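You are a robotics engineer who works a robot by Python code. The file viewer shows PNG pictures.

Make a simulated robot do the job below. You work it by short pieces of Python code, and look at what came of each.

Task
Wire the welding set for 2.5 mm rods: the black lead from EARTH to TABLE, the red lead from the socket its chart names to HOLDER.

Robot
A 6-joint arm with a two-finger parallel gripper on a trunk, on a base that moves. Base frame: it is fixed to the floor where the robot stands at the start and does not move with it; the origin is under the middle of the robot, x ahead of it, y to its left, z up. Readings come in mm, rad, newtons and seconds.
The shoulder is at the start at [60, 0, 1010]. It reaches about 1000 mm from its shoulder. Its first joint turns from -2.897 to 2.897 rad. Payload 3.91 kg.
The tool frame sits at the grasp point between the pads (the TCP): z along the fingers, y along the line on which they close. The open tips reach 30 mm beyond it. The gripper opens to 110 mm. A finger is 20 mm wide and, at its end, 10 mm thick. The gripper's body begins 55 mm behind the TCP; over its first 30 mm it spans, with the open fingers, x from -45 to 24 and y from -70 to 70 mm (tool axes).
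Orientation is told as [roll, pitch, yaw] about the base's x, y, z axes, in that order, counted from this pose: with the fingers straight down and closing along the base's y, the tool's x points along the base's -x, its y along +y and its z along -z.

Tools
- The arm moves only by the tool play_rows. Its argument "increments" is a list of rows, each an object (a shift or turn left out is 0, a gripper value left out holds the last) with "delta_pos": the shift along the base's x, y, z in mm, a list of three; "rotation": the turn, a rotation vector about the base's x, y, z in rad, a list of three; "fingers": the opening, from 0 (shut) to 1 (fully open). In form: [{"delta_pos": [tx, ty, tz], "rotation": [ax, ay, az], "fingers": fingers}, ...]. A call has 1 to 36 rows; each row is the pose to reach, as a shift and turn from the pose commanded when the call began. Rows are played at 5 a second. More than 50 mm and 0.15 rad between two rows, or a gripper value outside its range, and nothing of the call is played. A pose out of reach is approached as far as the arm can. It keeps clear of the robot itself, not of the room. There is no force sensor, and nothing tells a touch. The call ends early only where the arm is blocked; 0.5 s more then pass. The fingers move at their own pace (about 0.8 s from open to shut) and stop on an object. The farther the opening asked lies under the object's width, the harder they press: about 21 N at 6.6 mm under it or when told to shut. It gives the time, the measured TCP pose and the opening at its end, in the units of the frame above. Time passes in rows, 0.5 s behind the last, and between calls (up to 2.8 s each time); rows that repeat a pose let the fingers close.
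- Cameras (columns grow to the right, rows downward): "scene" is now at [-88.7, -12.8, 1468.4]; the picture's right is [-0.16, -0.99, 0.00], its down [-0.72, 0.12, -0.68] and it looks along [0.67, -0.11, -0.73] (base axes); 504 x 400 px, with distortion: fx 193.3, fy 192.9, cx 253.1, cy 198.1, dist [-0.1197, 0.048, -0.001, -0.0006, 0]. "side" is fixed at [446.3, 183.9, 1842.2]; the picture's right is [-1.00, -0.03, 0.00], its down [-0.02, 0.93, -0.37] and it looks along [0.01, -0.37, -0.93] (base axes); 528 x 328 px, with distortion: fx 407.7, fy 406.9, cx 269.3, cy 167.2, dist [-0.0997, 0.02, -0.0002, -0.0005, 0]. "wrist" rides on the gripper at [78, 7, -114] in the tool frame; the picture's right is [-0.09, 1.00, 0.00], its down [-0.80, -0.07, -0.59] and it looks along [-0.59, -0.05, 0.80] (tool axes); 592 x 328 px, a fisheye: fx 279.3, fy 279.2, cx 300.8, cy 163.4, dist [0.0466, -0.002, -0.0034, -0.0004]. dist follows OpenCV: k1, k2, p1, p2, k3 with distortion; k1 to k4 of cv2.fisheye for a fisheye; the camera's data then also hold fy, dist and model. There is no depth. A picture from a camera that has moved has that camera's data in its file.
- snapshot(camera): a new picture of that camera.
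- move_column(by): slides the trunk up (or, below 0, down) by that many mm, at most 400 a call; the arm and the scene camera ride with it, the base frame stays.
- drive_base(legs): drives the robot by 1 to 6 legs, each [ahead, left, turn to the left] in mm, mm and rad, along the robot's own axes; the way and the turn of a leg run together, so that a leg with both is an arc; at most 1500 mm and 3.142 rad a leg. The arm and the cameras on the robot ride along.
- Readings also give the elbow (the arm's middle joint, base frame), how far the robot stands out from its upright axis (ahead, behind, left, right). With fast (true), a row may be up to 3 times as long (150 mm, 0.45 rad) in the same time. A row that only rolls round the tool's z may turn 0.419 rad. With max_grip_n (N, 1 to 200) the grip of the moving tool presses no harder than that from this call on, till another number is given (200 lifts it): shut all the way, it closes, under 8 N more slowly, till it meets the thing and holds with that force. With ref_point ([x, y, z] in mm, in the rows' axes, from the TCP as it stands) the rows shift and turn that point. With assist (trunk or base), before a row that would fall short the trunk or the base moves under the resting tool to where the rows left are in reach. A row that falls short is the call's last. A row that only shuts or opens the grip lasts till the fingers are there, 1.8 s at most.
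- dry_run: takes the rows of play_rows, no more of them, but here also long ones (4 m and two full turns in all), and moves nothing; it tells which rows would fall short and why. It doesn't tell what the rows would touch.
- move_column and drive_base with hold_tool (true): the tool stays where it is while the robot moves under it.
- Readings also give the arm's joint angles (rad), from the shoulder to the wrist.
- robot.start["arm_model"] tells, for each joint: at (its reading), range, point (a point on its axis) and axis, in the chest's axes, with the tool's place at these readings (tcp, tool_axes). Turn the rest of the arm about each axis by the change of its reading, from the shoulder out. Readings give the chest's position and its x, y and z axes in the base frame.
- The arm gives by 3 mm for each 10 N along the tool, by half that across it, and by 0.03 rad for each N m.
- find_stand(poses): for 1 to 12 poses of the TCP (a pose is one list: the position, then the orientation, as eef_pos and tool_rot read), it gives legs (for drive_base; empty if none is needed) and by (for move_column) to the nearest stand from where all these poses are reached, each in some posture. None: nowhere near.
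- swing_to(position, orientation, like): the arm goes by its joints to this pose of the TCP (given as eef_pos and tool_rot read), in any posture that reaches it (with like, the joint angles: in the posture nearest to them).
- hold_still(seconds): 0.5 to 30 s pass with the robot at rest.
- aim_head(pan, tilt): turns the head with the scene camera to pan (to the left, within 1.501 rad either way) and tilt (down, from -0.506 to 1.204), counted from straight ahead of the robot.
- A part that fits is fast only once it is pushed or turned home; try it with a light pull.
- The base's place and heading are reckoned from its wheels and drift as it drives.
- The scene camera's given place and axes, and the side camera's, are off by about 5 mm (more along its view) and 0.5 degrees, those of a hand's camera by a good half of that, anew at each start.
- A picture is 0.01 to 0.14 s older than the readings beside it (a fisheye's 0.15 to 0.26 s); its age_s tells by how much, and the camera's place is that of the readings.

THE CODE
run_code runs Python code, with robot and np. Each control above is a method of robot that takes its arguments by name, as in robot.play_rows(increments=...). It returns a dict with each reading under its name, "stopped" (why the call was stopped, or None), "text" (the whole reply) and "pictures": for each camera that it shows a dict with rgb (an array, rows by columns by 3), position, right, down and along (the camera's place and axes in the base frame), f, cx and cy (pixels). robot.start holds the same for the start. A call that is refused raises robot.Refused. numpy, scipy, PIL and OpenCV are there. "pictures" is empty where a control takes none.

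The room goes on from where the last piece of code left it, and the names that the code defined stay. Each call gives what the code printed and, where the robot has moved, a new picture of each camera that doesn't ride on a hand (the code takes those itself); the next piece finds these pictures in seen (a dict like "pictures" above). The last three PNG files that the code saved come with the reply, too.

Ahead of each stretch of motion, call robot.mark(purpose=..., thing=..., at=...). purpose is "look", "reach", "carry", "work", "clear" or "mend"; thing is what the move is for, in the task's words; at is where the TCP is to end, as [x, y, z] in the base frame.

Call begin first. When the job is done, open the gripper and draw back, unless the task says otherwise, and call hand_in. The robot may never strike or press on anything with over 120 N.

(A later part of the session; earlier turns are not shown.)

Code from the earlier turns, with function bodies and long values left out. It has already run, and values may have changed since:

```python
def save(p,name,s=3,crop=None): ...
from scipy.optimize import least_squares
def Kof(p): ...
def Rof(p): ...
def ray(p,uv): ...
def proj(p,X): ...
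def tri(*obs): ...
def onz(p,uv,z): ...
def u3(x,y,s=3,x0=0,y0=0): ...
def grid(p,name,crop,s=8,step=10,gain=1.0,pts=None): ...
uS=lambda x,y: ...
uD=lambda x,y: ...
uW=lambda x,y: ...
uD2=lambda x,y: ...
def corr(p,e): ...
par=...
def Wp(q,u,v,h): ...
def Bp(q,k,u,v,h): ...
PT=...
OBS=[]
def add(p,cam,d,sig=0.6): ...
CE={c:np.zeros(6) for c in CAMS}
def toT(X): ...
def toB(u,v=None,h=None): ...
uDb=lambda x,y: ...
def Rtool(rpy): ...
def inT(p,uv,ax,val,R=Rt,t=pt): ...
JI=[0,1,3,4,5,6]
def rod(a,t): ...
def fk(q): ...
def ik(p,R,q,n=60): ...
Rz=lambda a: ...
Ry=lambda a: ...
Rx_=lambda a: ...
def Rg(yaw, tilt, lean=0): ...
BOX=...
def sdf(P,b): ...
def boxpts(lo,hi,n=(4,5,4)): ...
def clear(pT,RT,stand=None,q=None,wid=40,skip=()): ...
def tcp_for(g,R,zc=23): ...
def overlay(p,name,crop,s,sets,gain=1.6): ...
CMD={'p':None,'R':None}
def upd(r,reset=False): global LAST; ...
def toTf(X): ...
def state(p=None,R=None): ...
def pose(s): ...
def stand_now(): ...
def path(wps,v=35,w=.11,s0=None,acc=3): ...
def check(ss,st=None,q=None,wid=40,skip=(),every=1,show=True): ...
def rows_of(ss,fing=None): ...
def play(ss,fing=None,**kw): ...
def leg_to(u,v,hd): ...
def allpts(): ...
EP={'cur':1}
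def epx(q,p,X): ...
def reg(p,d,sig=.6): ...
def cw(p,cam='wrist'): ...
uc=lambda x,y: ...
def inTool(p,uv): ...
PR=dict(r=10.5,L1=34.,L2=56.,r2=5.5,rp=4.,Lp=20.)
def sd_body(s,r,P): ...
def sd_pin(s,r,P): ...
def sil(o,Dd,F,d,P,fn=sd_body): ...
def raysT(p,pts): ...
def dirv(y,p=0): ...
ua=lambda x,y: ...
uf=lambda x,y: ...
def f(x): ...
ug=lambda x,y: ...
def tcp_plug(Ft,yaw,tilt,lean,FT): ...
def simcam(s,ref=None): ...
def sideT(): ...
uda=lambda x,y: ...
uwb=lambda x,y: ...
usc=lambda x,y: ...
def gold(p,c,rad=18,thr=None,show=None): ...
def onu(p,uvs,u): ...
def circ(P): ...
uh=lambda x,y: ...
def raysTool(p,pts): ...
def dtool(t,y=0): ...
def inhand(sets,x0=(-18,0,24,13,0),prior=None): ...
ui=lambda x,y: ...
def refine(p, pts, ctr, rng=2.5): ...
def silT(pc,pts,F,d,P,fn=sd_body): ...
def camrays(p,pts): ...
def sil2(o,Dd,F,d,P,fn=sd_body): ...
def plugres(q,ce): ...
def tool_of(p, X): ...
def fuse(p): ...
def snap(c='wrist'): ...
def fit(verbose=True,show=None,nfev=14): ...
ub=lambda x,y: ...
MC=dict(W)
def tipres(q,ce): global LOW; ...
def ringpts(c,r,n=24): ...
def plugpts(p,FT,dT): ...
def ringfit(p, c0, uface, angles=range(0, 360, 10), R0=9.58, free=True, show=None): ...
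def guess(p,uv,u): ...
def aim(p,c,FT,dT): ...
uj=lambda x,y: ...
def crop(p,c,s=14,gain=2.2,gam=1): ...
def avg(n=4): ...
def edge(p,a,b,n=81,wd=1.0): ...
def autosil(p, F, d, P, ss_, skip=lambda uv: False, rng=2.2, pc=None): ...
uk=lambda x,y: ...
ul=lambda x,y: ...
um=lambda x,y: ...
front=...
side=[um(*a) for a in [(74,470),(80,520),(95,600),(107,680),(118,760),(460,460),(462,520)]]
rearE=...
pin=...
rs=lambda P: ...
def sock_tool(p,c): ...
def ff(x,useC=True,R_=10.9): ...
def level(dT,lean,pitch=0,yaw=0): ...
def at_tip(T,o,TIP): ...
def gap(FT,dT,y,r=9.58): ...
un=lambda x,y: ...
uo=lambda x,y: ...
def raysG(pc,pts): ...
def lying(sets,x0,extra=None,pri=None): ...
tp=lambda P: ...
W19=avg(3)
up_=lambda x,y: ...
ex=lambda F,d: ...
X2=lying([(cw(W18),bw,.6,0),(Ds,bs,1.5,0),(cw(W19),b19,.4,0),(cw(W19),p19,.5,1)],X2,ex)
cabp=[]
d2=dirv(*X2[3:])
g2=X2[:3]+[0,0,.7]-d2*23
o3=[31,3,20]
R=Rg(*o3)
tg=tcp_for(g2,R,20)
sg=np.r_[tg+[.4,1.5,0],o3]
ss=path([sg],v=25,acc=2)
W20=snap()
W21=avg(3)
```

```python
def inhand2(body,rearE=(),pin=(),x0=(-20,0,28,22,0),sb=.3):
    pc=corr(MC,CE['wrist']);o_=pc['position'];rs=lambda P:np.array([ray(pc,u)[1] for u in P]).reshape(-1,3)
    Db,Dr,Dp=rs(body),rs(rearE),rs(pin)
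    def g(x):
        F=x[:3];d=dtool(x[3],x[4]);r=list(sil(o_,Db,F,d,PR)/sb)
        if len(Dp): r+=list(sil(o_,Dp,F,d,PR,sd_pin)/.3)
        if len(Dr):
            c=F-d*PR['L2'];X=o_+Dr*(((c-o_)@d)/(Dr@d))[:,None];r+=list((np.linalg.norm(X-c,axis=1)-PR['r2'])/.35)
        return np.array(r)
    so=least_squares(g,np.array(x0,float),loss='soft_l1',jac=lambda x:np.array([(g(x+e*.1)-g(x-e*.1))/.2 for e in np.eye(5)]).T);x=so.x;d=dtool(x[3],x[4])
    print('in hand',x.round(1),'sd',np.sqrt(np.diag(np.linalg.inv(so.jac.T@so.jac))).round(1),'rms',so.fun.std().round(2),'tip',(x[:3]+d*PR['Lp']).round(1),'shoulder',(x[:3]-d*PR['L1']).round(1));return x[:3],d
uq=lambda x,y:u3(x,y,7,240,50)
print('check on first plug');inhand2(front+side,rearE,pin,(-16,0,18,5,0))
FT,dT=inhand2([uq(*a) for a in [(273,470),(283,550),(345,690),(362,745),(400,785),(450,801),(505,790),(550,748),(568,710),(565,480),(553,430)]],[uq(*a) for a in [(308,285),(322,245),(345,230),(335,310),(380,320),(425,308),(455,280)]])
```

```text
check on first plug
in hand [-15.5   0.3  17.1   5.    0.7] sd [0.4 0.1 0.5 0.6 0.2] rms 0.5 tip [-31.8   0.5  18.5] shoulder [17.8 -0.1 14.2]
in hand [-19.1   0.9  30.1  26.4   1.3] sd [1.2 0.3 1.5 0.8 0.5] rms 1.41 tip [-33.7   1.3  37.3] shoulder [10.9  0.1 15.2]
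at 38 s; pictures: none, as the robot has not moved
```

```python
ss=path([[306,270,115,31,3,18],[312,330,225,22,5,5],[280,420,350,8,12,-4],[150,485,470,0,22,-6]],v=42)
check(ss,wid=21,every=2);print(robot.dry_run(increments=rows_of(ss))['text'])
sE=toTf(PT['sE'](par));print(sE)
robot.mark(purpose='carry',thing='black lead to EARTH',at=toB(sE+[-32,0,20]).round().tolist())
play(ss)
for k in [k for k in BOX if k.startswith('cab')]: BOX.pop(k)
_=snap();W22=snap();save(W22,'w.png',2);save(snap('side'),'c.png',3,(0,60,400,328));save(snap('scene'),'a.png',4,(60,40,330,300))
```

```text
0 [297. 283.  48.  31.   3.  20.] [-0.19  1.17  1.09  0.41  1.   -0.59]  {'body': (19, 'TABLE'), 'cam': (12, 'welder'), 'fing': (23, 'TABLE'), 'fore': (13, 'cab7')}
2 [306. 270. 112.  31.   3.  18.] [-0.18  1.06  1.09  0.36  1.08 -0.54]  {'cam': (19, 'welder')}
4 [311. 301. 184.  26.   4.  10.] [-0.27  0.93  1.13  0.21  1.06 -0.28]  {'cam': (7, 'cab7')}
6 [310. 347. 250.  19.   6.   3.] [-0.39  0.83  1.12  0.05  1.08  0.04]  {}
8 [295. 394. 312.  12.   9.  -2.] [-0.52  0.75  1.12 -0.1   1.13  0.34]  {}
10 [266. 435. 374.   6.  14.  -5.] [-0.63  0.67  1.11 -0.2   1.21  0.57]  {}
12 [214. 465. 427.   2.  18.  -6.] [-0.75  0.56  1.16 -0.29  1.26  0.76]  {}
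14 [161. 482. 463.   0.  21.  -6.] [-0.87  0.46  1.23 -0.36  1.3   0.91]  {}
15 [150. 485. 470.   0.  22.  -6.] [-0.89  0.44  1.24 -0.37  1.31  0.94]  {}
min {'body': (19, 'TABLE', 0), 'cam': (7, 'cab7', 4), 'neck': (44, 'wallB', 2), 'fing': (23, 'TABLE', 0), 'fore': (13, 'cab7', 0), 'wrist': (39, 'wallB', 2)}
every row is in reach
[ -1.         256.66306486  57.25180072]
t 42.5 stopped None state [150.7 482.2 471.    0.1  22.1  -6.1] err [ 0.7 -2.8  1.   0.1  0.1 -0.1] w 21.0 q [-0.881, 0.429, 0.0, 1.248, -0.374, 1.307, 0.929] chest [139.8, 30.1, 1114.4]
at 42 s; pictures: scene, side, w.png, c.png, a.png
```

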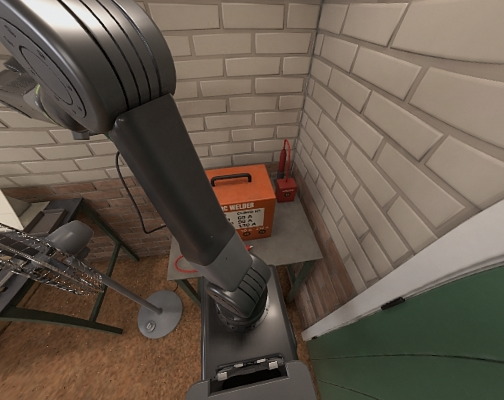

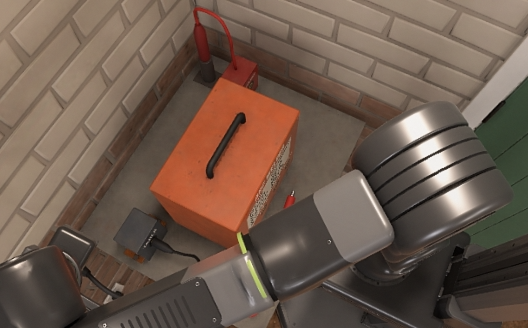

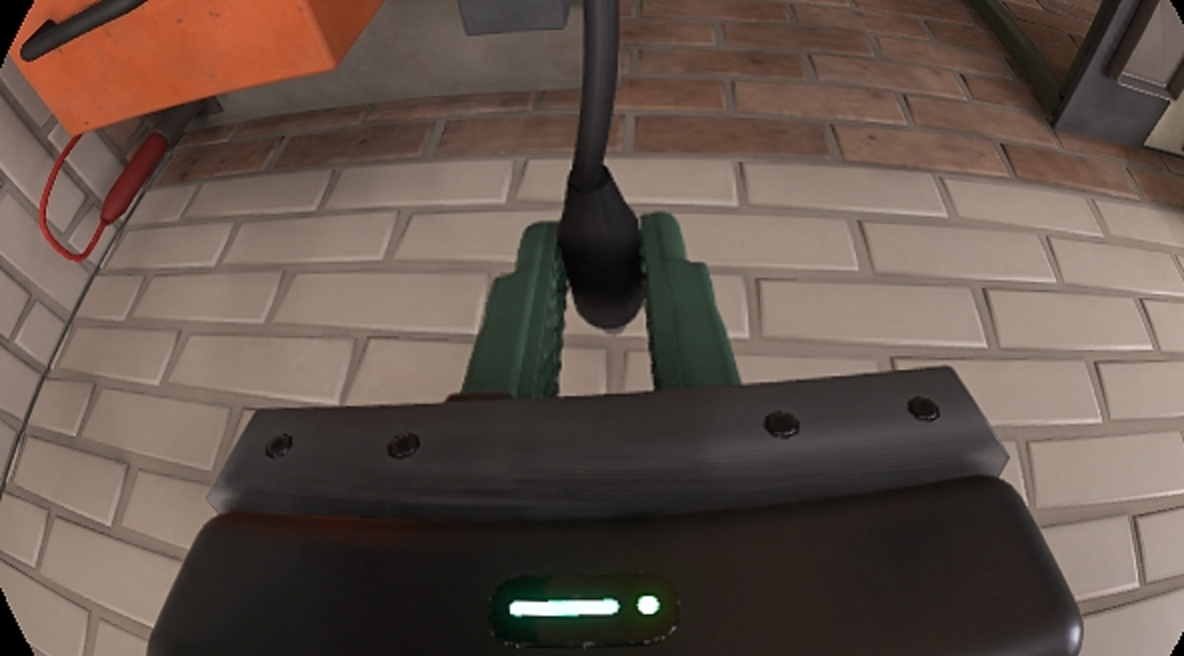

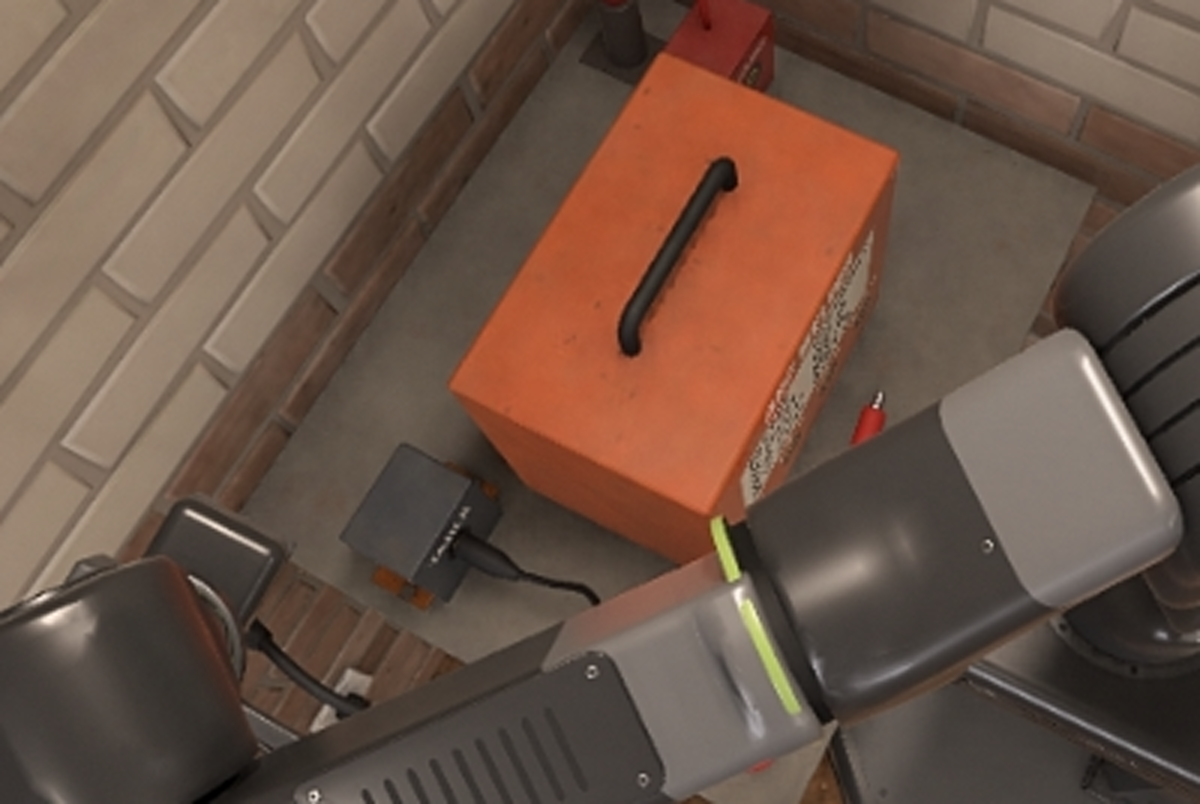

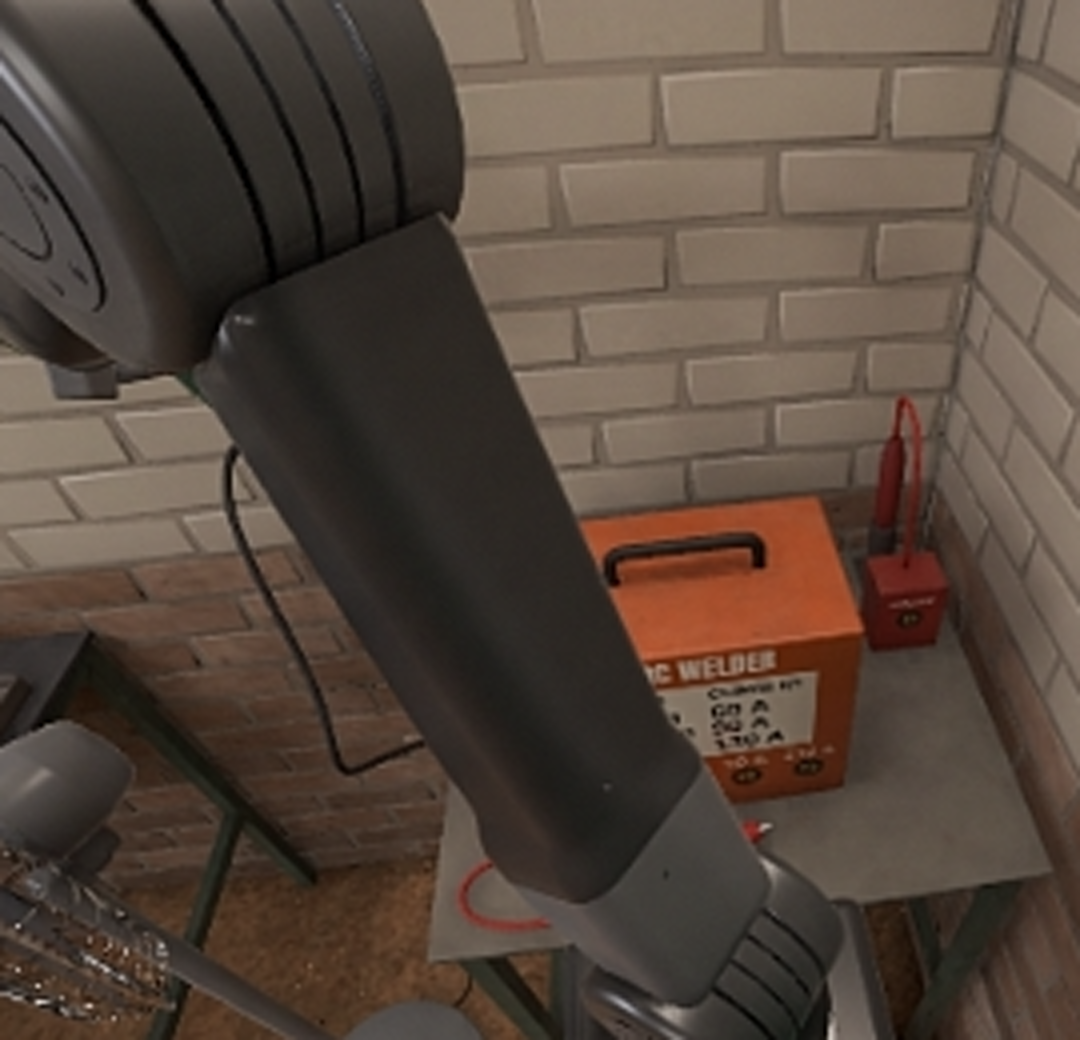

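```python
BOX['earthplug']=([-58,245,46],[0,268,69])
KEY={'E':([-25,256.7,57],Rg(0,26,0)),'Epre':([-80,290,100],Rg(0,26,0)),'A':([-46,122,14],Rg(-80,27,12)),'Hpre':([120,-127,58],Rg(0,20,0)),'HOLD':([176,-127,58],Rg(0,20,0)),'B':([-94,124,14],Rg(-90,27)),'90pre':([-75,110,57],Rg(0,20)),'90':([-23,110,57],Rg(0,20))}
for st in [(-470,130,0,-130),(-500,130,0,-130),(-500,130,0,-80),(-520,180,0,-120)]:
    print(st)
    for k,(g,R) in KEY.items():
        q,e,o=clear(tcp_for(g,R,20),R,st,[0,.5,0,1.4,0,1,0],wid=30,skip=('earthplug',) if k[0]=='E' else ());print(' ',k,q[JI].round(2),round(e),{k:x for k,x in o.items() if x[0]<30})
```

```text
(-470, 130, 0, -130)
  E [-0.6   0.22  2.05 -0.51  0.54  0.99] 0 {'body': (22, 'welder'), 'fing': (12, 'welder')}
  Epre [-0.81  0.07  2.06 -0.49  0.75  1.13] 0 {}
  A [-0.42  0.35  2.15 -0.8   0.74  2.49] 0 {'body': (9, 'welder'), 'cam': (7, 'earthplug'), 'fing': (19, 'welder')}
  Hpre [ 0.39  0.61  1.34  0.17  0.88 -0.48] 0 {'body': (24, 'wallR'), 'fore': (18, 'welder'), 'wrist': (27, 'wallR')}
  HOLD [ 0.35  0.71  1.17  0.15  0.94 -0.42] 0 {'body': (24, 'wallR'), 'fing': (9, 'HOLDER'), 'fore': (14, 'welder'), 'wrist': (27, 'wallR')}
  B [-0.47  0.35  2.07 -0.5   1.01  2.37] 0 {'cam': (7, 'earthplug')}
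  90pre [-0.18  0.07  2.11 -0.1   0.62  0.25] 0 {}
  90 [-0.15  0.19  1.98 -0.09  0.63  0.21] 0 {'body': (10, 'welder'), 'fing': (10, 'welder')}
(-500, 130, 0, -130)
  E [-0.55  0.28  1.98 -0.47  0.54  0.92] 0 {'body': (22, 'welder'), 'fing': (12, 'welder')}
  Epre [-0.74  0.13  2.   -0.46  0.73  1.05] 0 {}
  A [-0.38  0.4   2.07 -0.79  0.75  2.44] 0 {'body': (9, 'welder'), 'cam': (7, 'earthplug'), 'fing': (19, 'welder')}
  Hpre [ 0.37  0.66  1.25  0.16  0.91 -0.45] 0 {'body': (24, 'wallR'), 'fore': (16, 'welder'), 'wrist': (27, 'wallR')}
  HOLD [ 0.34  0.77  1.07  0.14  0.98 -0.39] 0 {'body': (24, 'wallR'), 'fing': (9, 'HOLDER'), 'fore': (11, 'welder'), 'wrist': (27, 'wallR')}
  B [-0.43  0.41  1.99 -0.51  1.02  2.33] 0 {'cam': (7, 'earthplug')}
  90pre [-0.16  0.14  2.04 -0.09  0.62  0.23] 0 {}
  90 [-0.13  0.26  1.9  -0.08  0.64  0.19] 0 {'body': (10, 'welder'), 'fing': (10, 'welder')}
(-500, 130, 0, -80)
  E [-0.53  0.39  2.07 -0.68  0.36  1.13] 0 {'body': (22, 'welder'), 'fing': (12, 'welder')}
  Epre [-0.73  0.23  2.09 -0.59  0.55  1.19] 0 {}
  A [-0.36  0.52  2.13 -0.97  0.62  2.65] 0 {'body': (9, 'welder'), 'cam': (7, 'earthplug'), 'fing': (19, 'welder')}
  Hpre [ 0.37  0.72  1.3   0.17  0.8  -0.47] 0 {'body': (24, 'wallR'), 'fore': (22, 'welder'), 'wrist': (27, 'wallR')}
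  HOLD [ 0.34  0.82  1.12  0.15  0.87 -0.41] 0 {'body': (24, 'wallR'), 'fing': (9, 'HOLDER'), 'fore': (18, 'welder'), 'wrist': (27, 'wallR')}
  B [-0.42  0.52  2.04 -0.57  0.87  2.43] 0 {'cam': (7, 'earthplug')}
  90pre [-0.16  0.26  2.11 -0.13  0.43  0.27] 0 {}
  90 [-0.13  0.36  1.97 -0.1   0.47  0.22] 0 {'body': (10, 'welder'), 'fing': (10, 'welder')}
(-520, 180, 0, -120)
  E [-0.4   0.31  1.97 -0.38  0.47  0.71] 0 {'body': (22, 'welder'), 'fing': (12, 'welder')}
  Epre [-0.57  0.14  2.01 -0.41  0.64  0.86] 0 {}
  A [-0.22  0.44  2.05 -0.86  0.65  2.37] 0 {'body': (9, 'welder'), 'cam': (7, 'earthplug'), 'fing': (19, 'welder')}
  Hpre [ 0.44  0.76  1.11  0.18  0.96 -0.52] 0 {'body': (24, 'wallR'), 'fore': (12, 'welder'), 'wrist': (27, 'wallR')}
  HOLD [ 0.4   0.87  0.92  0.15  1.04 -0.46] 0 {'body': (24, 'wallR'), 'fing': (9, 'HOLDER'), 'fore': (4, 'welder'), 'wrist': (27, 'wallR')}
  B [-0.28  0.45  1.98 -0.57  0.94  2.24] 0 {'cam': (7, 'earthplug')}
  90pre [ 0.01  0.22  1.97  0.01  0.61 -0.02] 0 {}
  90 [ 0.01  0.32  1.84  0.01  0.63 -0.02] 0 {'body': (10, 'welder'), 'fing': (10, 'welder')}
at 42 s; pictures: none, as the robot has not moved
```

```python
r=robot.move_column(by=-235);upd(r,True);print(r['stopped'],state().round(1))
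leg=leg_to(-470,128,0);leg[2]=0;print(leg)
r=robot.drive_base(legs=[leg]);upd(r,True);print(r['text']);print(state().round(1),stand_now())
_=snap();W23=avg(2);grid(W23,'w.png',(0,0,592,328),3,step=20,gain=1.3,pts=proj(cw(W23),allpts()))
save(snap('side'),'c.png',4,(80,120,380,328))
```

```text
None [150.3 482.1 235.    0.1  22.   -6.1]
[-123.6, -34.4, 0]
time: 47.5
eef_pos: [594.3, 134.9, 1039.2]
tool_rot: [-0.115, -0.382, -0.388]
width: 21.0
joint angles: [-0.883, 0.429, 0.0, 1.25, -0.374, 1.304, 0.932]
elbow: [185.5, 83.7, 1292.8]
trunk travel left (down, up): [-296.0, 244.0]
robot x, y, heading: [12.7, 51.1, -0.434]
stands out: [515.0, 280.0, 431.0, 280.0]
chest position: [10.4, 52.2, 881.3]
chest axes: [[0.9081, -0.4187, -0.0005], [0.4187, 0.9081, -0.0011], [0.0009, 0.0008, 1.0]]
head pan, tilt: [-0.164, 0.822]
[ 23.9 448.1 236.4   0.1  22.   -6.1] (np.float64(-471.60774990623605), np.float64(128.2831522828605), np.float64(0.0004724047912206264), -128.20000000000005)
at 48 s; pictures: scene, side, w.png, c.png
```

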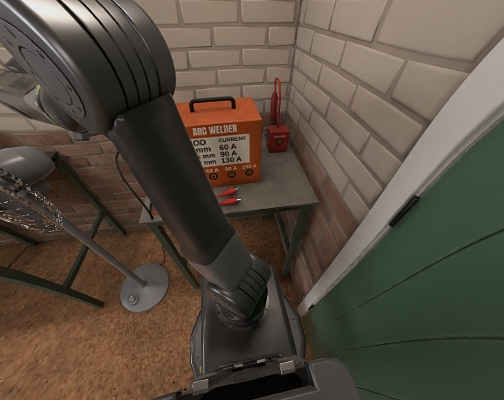

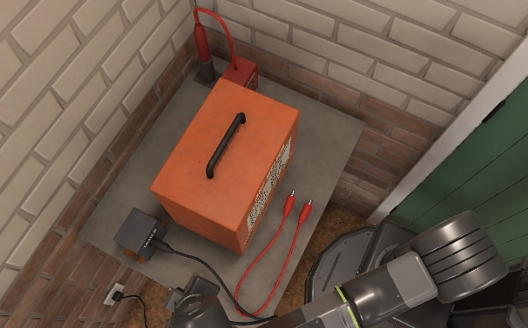

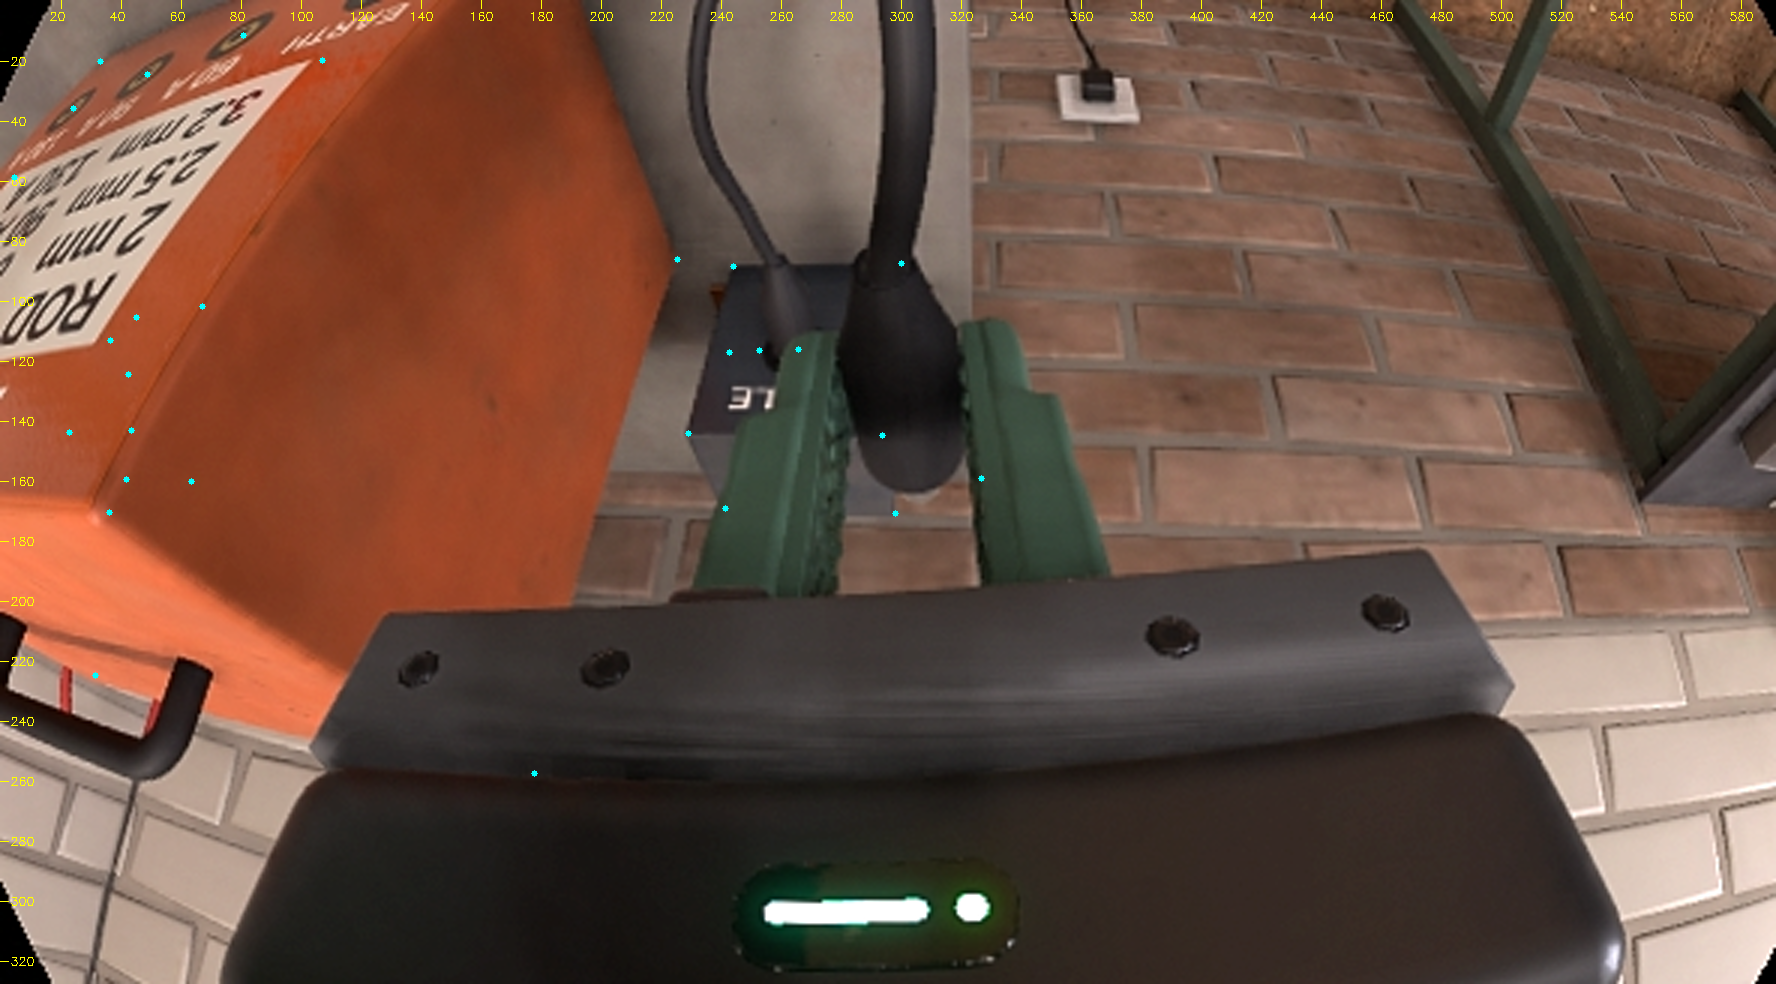

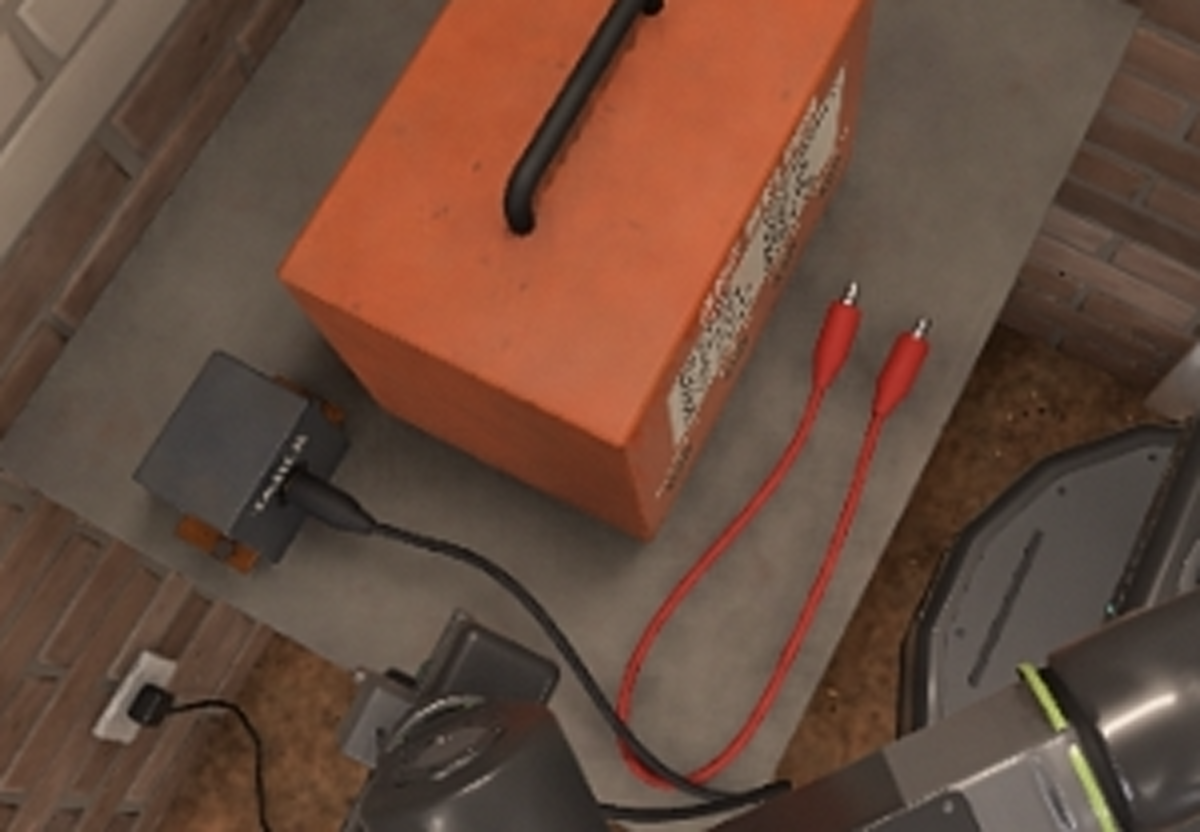

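```python
EP['cur']=2;par.update(e1x=0.,e1y=0.,e1t=0.)
reg(W23,dict(wBLb=u3(673,258),TFRb=u3(728,265),TFRt=u3(686,431),cLb=u3(312,61),cLt=u3(97,343),s60=u3(233,38),s90=u3(138,77),wFLt=u3(93,522)),1.0)
fit(show=['ox','oy','zt','th','hs','vE','v90','e1x','e1y','e1t','e0x','e0y'])
sE=toTf(PT['sE'](par));print(sE,state().round(1))
look=[-92,300,108,0,26,-3]
print(proj(simcam(look,W23),[PT[k](par) for k in('sE','s60','s90','s130')]).round())
ss=path([[-60,400,190,0,24,-5],look],v=38);check(ss,wid=21,every=2,skip=('earthplug',))
play(ss)
_=snap();W24=avg(3);grid(W24,'w.png',(0,0,592,328),3,step=20,gain=1.3,pts=proj(cw(W24),allpts()))
grid(W24,'a.png',(190,60,350,200),8,gain=2)
```

```text
{'ox': (383.1, 1.9), 'oy': (-262.9, 2.2), 'zt': (803.2, 1.2), 'th': (-0.43, 0.005), 'hs': (57.8, 1.2), 'v90': (109.5, 1.5), 'vE': (256.1, 1.5), 'e0x': (2.8, 1.7), 'e0y': (-0.6, 2.8), 'e1x': (2.5, 1.4), 'e1y': (2.6, 2.7), 'e1t': (-0.004, 0.0)}
[-0.2119  0.6707  0.5934 -0.0039  0.0014  0.0009] [0.4079 0.8141 1.3655 0.0019 0.0022 0.0021]
rms 0.6877139753920544
21 side tFR [-1.6 -0.7]
48 wrist tFL [ 0.3 -2.1]
[ -1.         256.1421864   57.82385982] [ 26.3 449.6 236.   -0.1  22.   -6.1]
[[260. 154.]
 [180. 157.]
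 [125. 159.]
 [ 82. 161.]]
0 [ 16. 446. 232.  -0.  22.  -6.] [-0.89  0.41  1.29 -0.38  1.29  0.95]  {}
2 [-34. 423. 211.  -0.  23.  -6.] [-0.95  0.3   1.5  -0.41  1.2   1.05]  {}
4 [-72. 380. 173.   0.  25.  -5.] [-0.97  0.2   1.75 -0.46  1.05  1.15]  {}
6 [-90. 327. 130.   0.  26.  -4.] [-0.92  0.13  1.97 -0.51  0.87  1.2 ]  {}
8 [-92. 300. 108.   0.  26.  -3.] [-0.86  0.11  2.07 -0.55  0.77  1.21]  {}
min {'body': (79, 'welder', 6), 'cam': (152, 'welder', 4), 'neck': (112, 'welder', 7), 'fing': (68, 'welder', 6), 'fore': (96, 'fan', 0), 'wrist': (102, 'fan', 0)}
t 50.4 stopped None state [-91.7 301.4 108.7   0.   25.9  -3.1] err [ 0.3  1.4  0.7  0.  -0.1 -0.1] w 21.0 q [-0.866, 0.113, 0.0, 2.063, -0.548, 0.775, 1.211] chest [10.3, 51.5, 882.3]
at 50 s; pictures: scene, side, w.png, a.png
```

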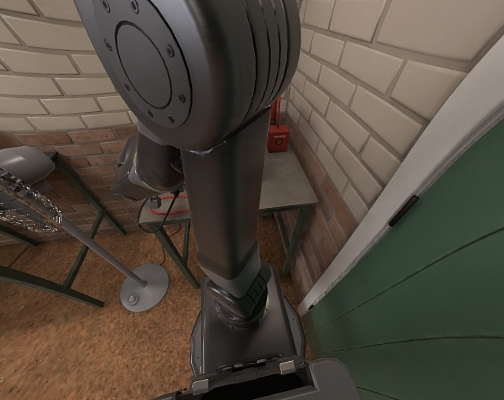

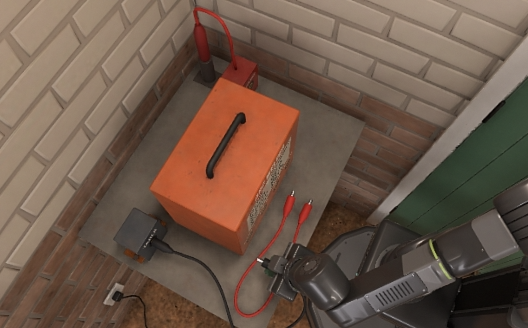

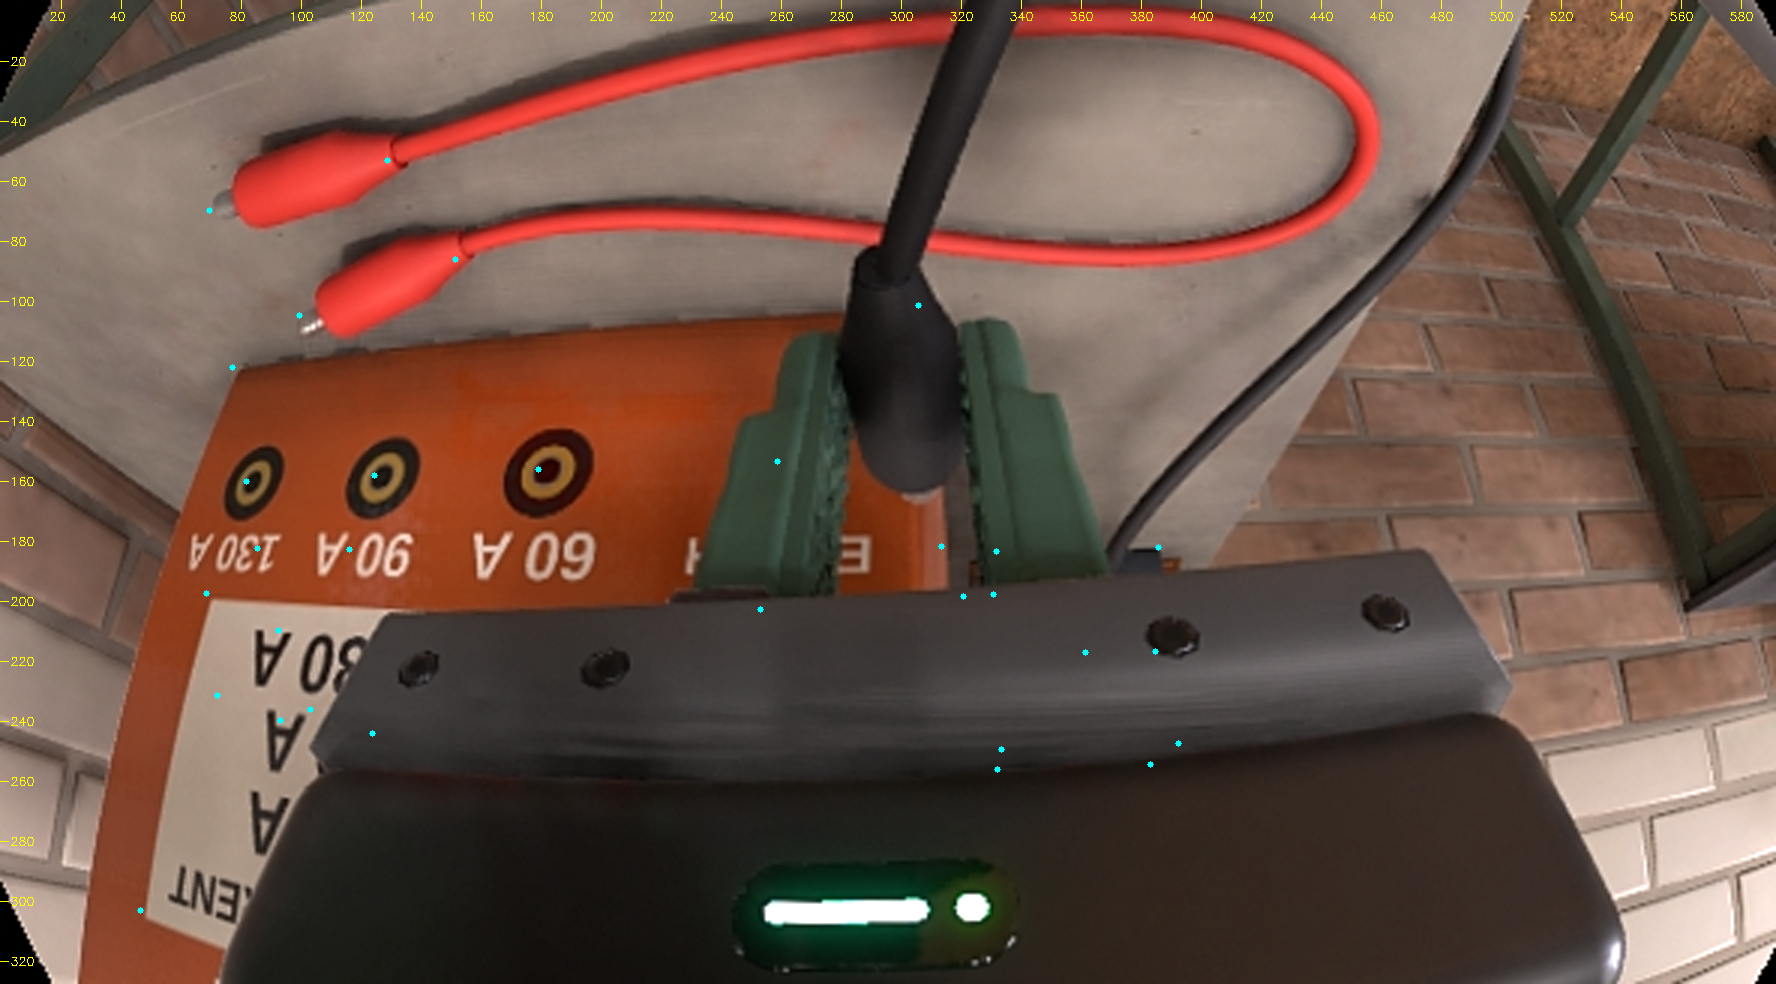

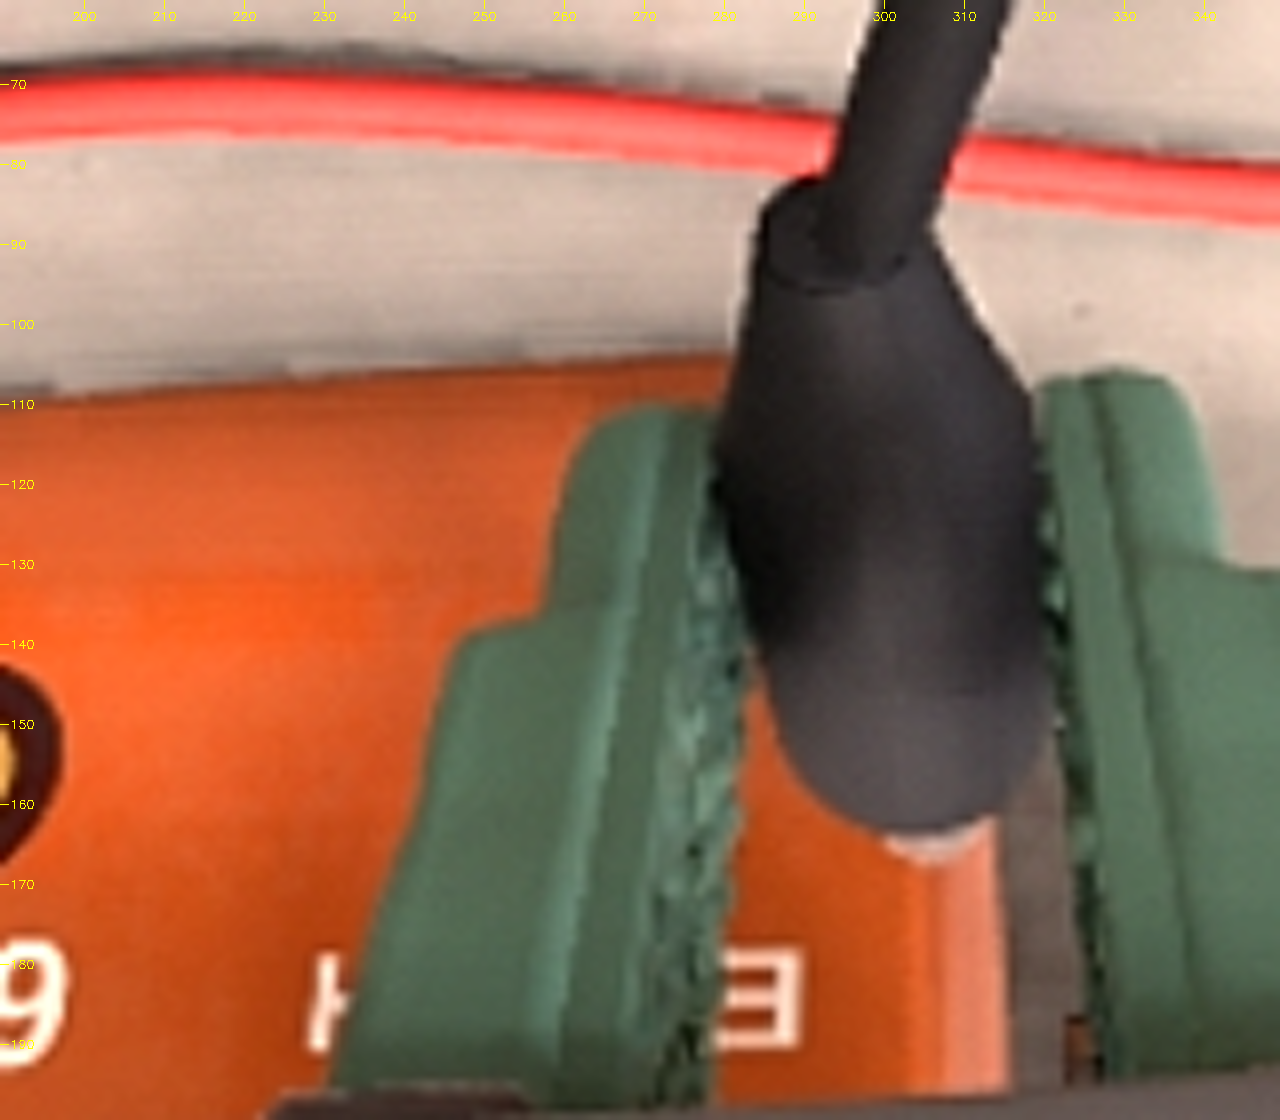

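```python
d={}
for k,uv in (('s60',(182.5,157)),('s90',(127,159)),('s130',(84.5,160.5))):
    c=ringfit(W24,guess(W24,uv,0),-.3);d[k]=proj(cw(W24),toB(c))
for k,v in (('s130','v130'),('s90','v90'),('s60','v60'),('sE','vE')): PT[k]=lambda q,v=v:Wp(q,-.3,q[v],q['hs'])
reg(W24,d,.3);reg(W24,dict(wFRb=u3(240,370),cRb=u3(212,600),cRt=u3(146,915)),1.)
OBS[:]=[o for o in OBS if o[2] not in('A','B','Ar','Br')]
for k in ['Au','Av','Bu','Bv','Aru','Arv','Bru','Brv']: par.pop(k)
for k in ('A','B','Ar','Br'): PT.pop(k)
fit(show=['ox','oy','zt','th','hs','vE','v90','v60','v130','e1x','e1y','e1t','Wd'])
ur=lambda x,y:u3(x,y,8,190,60)
body=[ur(*a) for a in [(712,460),(722,520),(745,610),(765,680),(790,750),(830,800),(880,828),(925,834),(975,818),(1020,785),(1048,730),(1040,470),(1033,420)]]
rearE=[ur(*a) for a in [(757,245),(765,208),(790,183),(815,175),(780,278),(830,295),(880,287),(918,262),(933,232)]]
pin=[ur(*a) for a in [(890,848),(912,861),(938,865),(965,856),(980,838)]]
FT,dT=inhand2(body,rearE,pin,(-19,0,30,26,0))
sE=toTf(PT['sE'](par));print(sE)
grid(W24,'a.png',(265,70,335,175),11,gain=2,pts=plugpts(W24,FT,dT))
D24=snap('side');Ds=sideT();q=dict(Ds);q['rgb']=D24['rgb'];tp=lambda P:np.array(P,float)@W24['Rt'].T+W24['tcp']
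overlay(q,'c.png',(240,235,310,300),14,[(tp([FT+dT*s for s in (PR['Lp']+1.5,0)]),(0,255,255)),(tp([[-45,y,-68] for y in (-15,15)]),(255,0,255))],gain=2)
```

```text
ring [  0.39 180.    57.99] 36 rms 0.15 px [182.  156.7]
ring [  1.04 111.51  57.51] 36 rms 0.17 px [126.9 158.7]
ring [ 5.23 38.31 55.03] 36 rms 0.16 px [ 83.9 160.4]
{'ox': (384.5, 1.5), 'oy': (-261.0, 1.7), 'zt': (803.5, 1.2), 'th': (-0.429, 0.004), 'Wd': (296.8, 1.0), 'hs': (57.3, 0.9), 'v130': (41.4, 1.2), 'v90': (109.1, 1.1), 'v60': (177.0, 1.2), 'vE': (255.6, 1.5), 'e1x': (1.6, 1.3), 'e1y': (1.6, 2.2), 'e1t': (-0.004, 0.0)}
[-0.2425  0.7491  0.6959 -0.0036  0.0016  0.0011] [0.4023 0.8179 1.3696 0.0018 0.0021 0.0019]
rms 0.6692066458746018
42 wrist tFL [ 0.3 -1.9]
in hand [-20.6   0.4  30.9  25.1   0.8] sd [0.9 0.2 1.2 0.6 0.3] rms 1.27 tip [-35.4   0.6  37.8] shoulder [ 9.7 -0.1 16.7]
[ -0.3        255.58497846  57.27888805]
at 50 s; pictures: a.png, c.png
```

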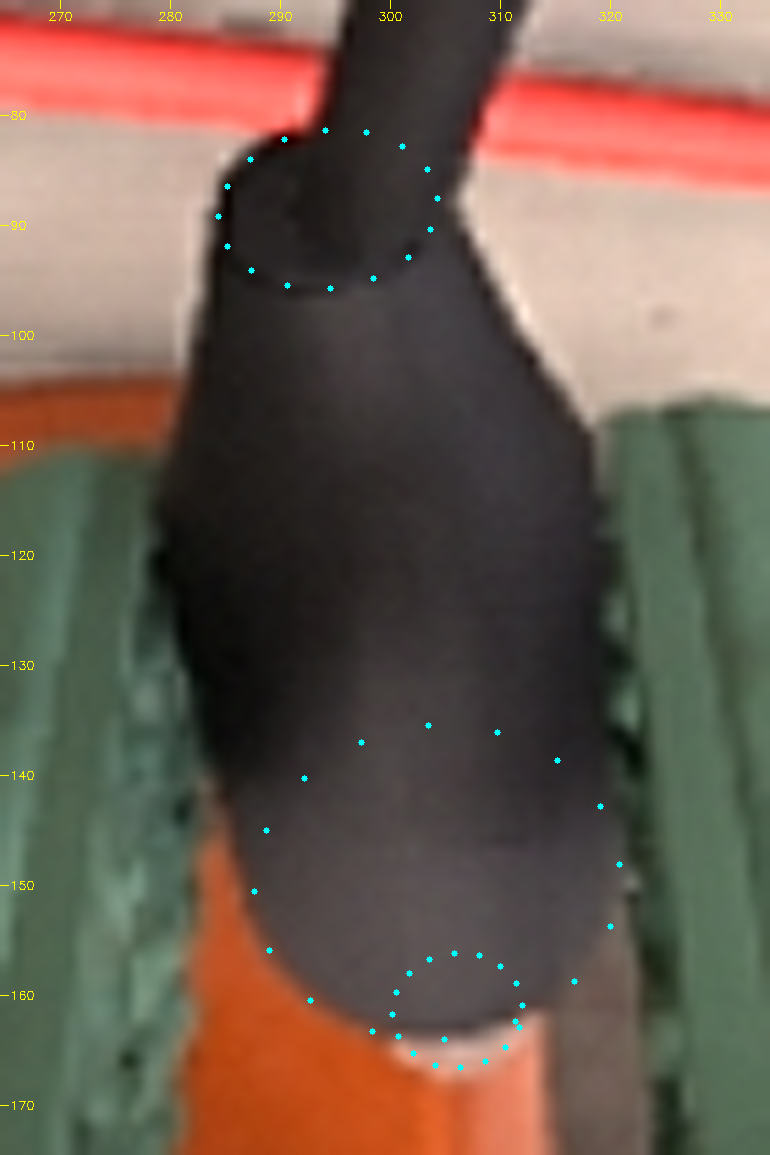

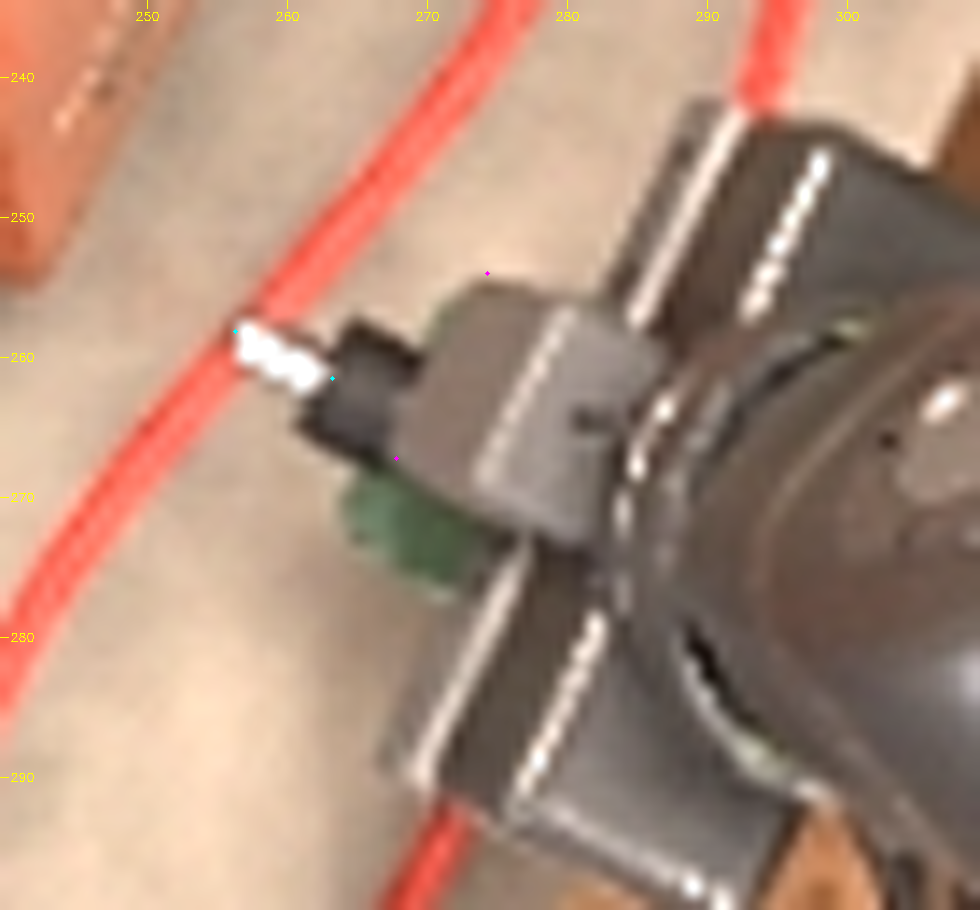

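```python
TIP=FT+dT*PR['Lp'];oE=level(dT,-3);print(oE)
err=np.array([0,.7,.5,0,0,0])
pre=at_tip(sE+[-7,0,0],oE,TIP)-err
ss=path([pre+[-16,10,8,0,0,0],pre],v=25,acc=2);check(ss,wid=21,skip=('earthplug',))
play(ss)
_=snap();W25=avg(3)
c25=ringfit(W25,sE,-.3,angles=range(-20,201,6));e=aim(W25,c25,FT,dT)
c25f=ringfit(W25,sE,-.3,angles=range(-20,201,6),free=False);e=aim(W25,c25f,FT,dT)
grid(W25,'a.png',(255,70,355,200),9,gain=2)
```

```text
[np.float64(-0.8205216446924709), np.float64(25.125151936888393), -3]
0 [-89. 289. 102.  -0.  26.  -3.] [-0.83  0.12  2.08 -0.55  0.74  1.2 ]  {}
1 [-79. 274.  90.  -1.  25.  -3.] [-0.76  0.15  2.1  -0.55  0.68  1.16]  {}
2 [-64. 261.  80.  -1.  25.  -3.] [-0.7   0.18  2.1  -0.56  0.63  1.12]  {}
3 [-55. 256.  76.  -1.  25.  -3.] [-0.66  0.2   2.09 -0.56  0.6   1.09]  {'fing': (33, 'welder')}
min {'body': (42, 'welder', 3), 'cam': (117, 'welder', 3), 'neck': (73, 'welder', 3), 'fing': (33, 'welder', 3), 'fore': (152, 'welder', 3), 'wrist': (89, 'welder', 3)}
t 51.7 stopped None state [-56.7 257.1  76.1  -0.6  25.3  -3.1] err [-1.3  1.1  0.1  0.2  0.2 -0.1] w 21.0 q [-0.665, 0.195, 0.0, 2.093, -0.565, 0.602, 1.091] chest [10.3, 51.4, 882.3]
ring [  0.92 254.56  57.49] 37 rms 0.11 px [305.4 168.8]
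tip [ -7.9 255.8  56.8] socket - tip [ 8.8 -1.2  0.7] plug yaw,pitch [0.3 0.2]
ring [ -0.3  254.64  58.03] 37 rms 0.13 px [305.4 168.7]
tip [ -7.9 255.8  56.8] socket - tip [ 7.6 -1.1  1.2] plug yaw,pitch [0.3 0.2]
at 52 s; pictures: scene, side, a.png
```

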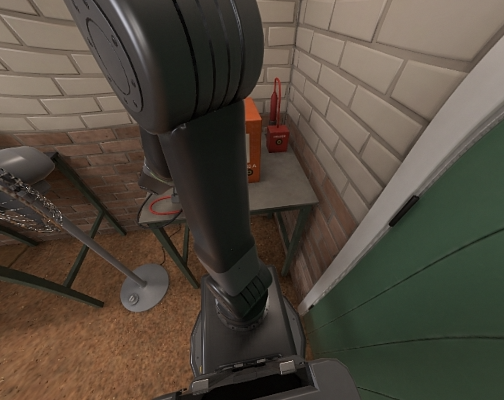

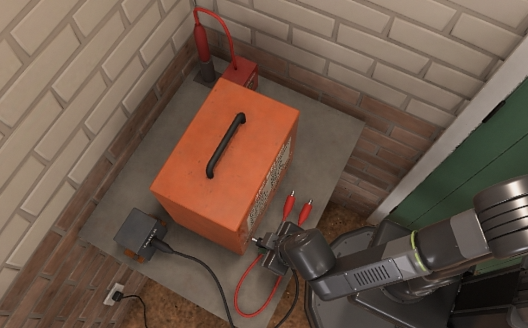

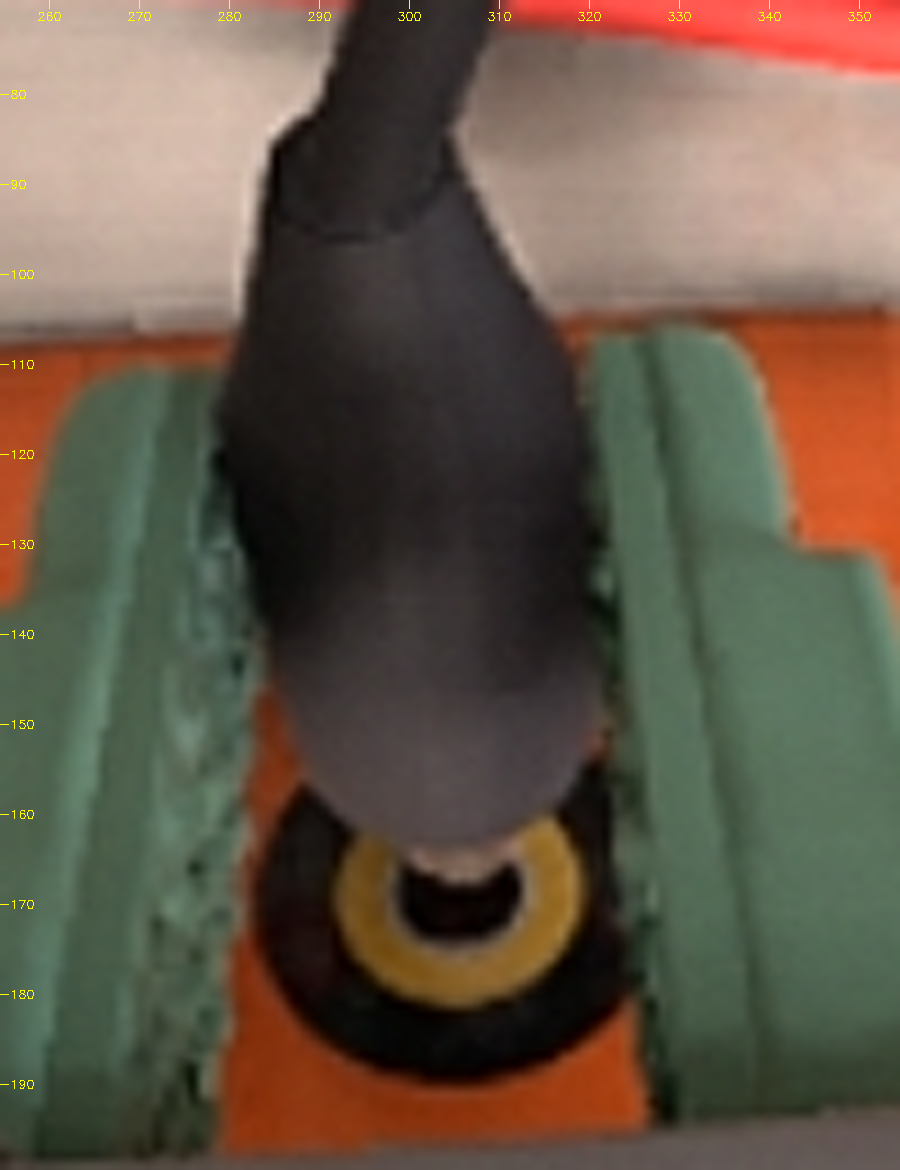

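```python
sc=state(CMD['p'],CMD['R']);base=sc+[0,-1.0,.9,0,0,0]
robot.mark(purpose='work',thing='black lead into EARTH',at=toB(base[:3]+[23,0,0]).round().tolist())
play([base+[x,0,0,0,0,0] for x in (2,5,7.5,10,12.5,15)])
_=snap();W26=avg(2)
c26=ringfit(W26,guess(W26,(305,159),0),-.3,angles=range(20,161,6),free=False);e=aim(W26,c26,FT,dT)
grid(W26,'a.png',(255,70,355,200),9,gain=2,pts=plugpts(W26,FT,dT)[32:])
```

```text
t 53.2 stopped None state [-42.9 255.6  77.   -0.5  25.3  -3.1] err [-2.5  0.7  0.1  0.4  0.2 -0.1] w 21.0 q [-0.637, 0.218, 0.0, 2.059, -0.546, 0.599, 1.045] chest [10.0, 51.8, 882.3]
ring [ -0.3  254.98  57.74] 22 rms 0.12 px [305.2 157.8]
tip [  5.6 255.2  57.7] socket - tip [-5.9 -0.2  0. ] plug yaw,pitch [0.4 0.2]
at 53 s; pictures: scene, side, a.png
```

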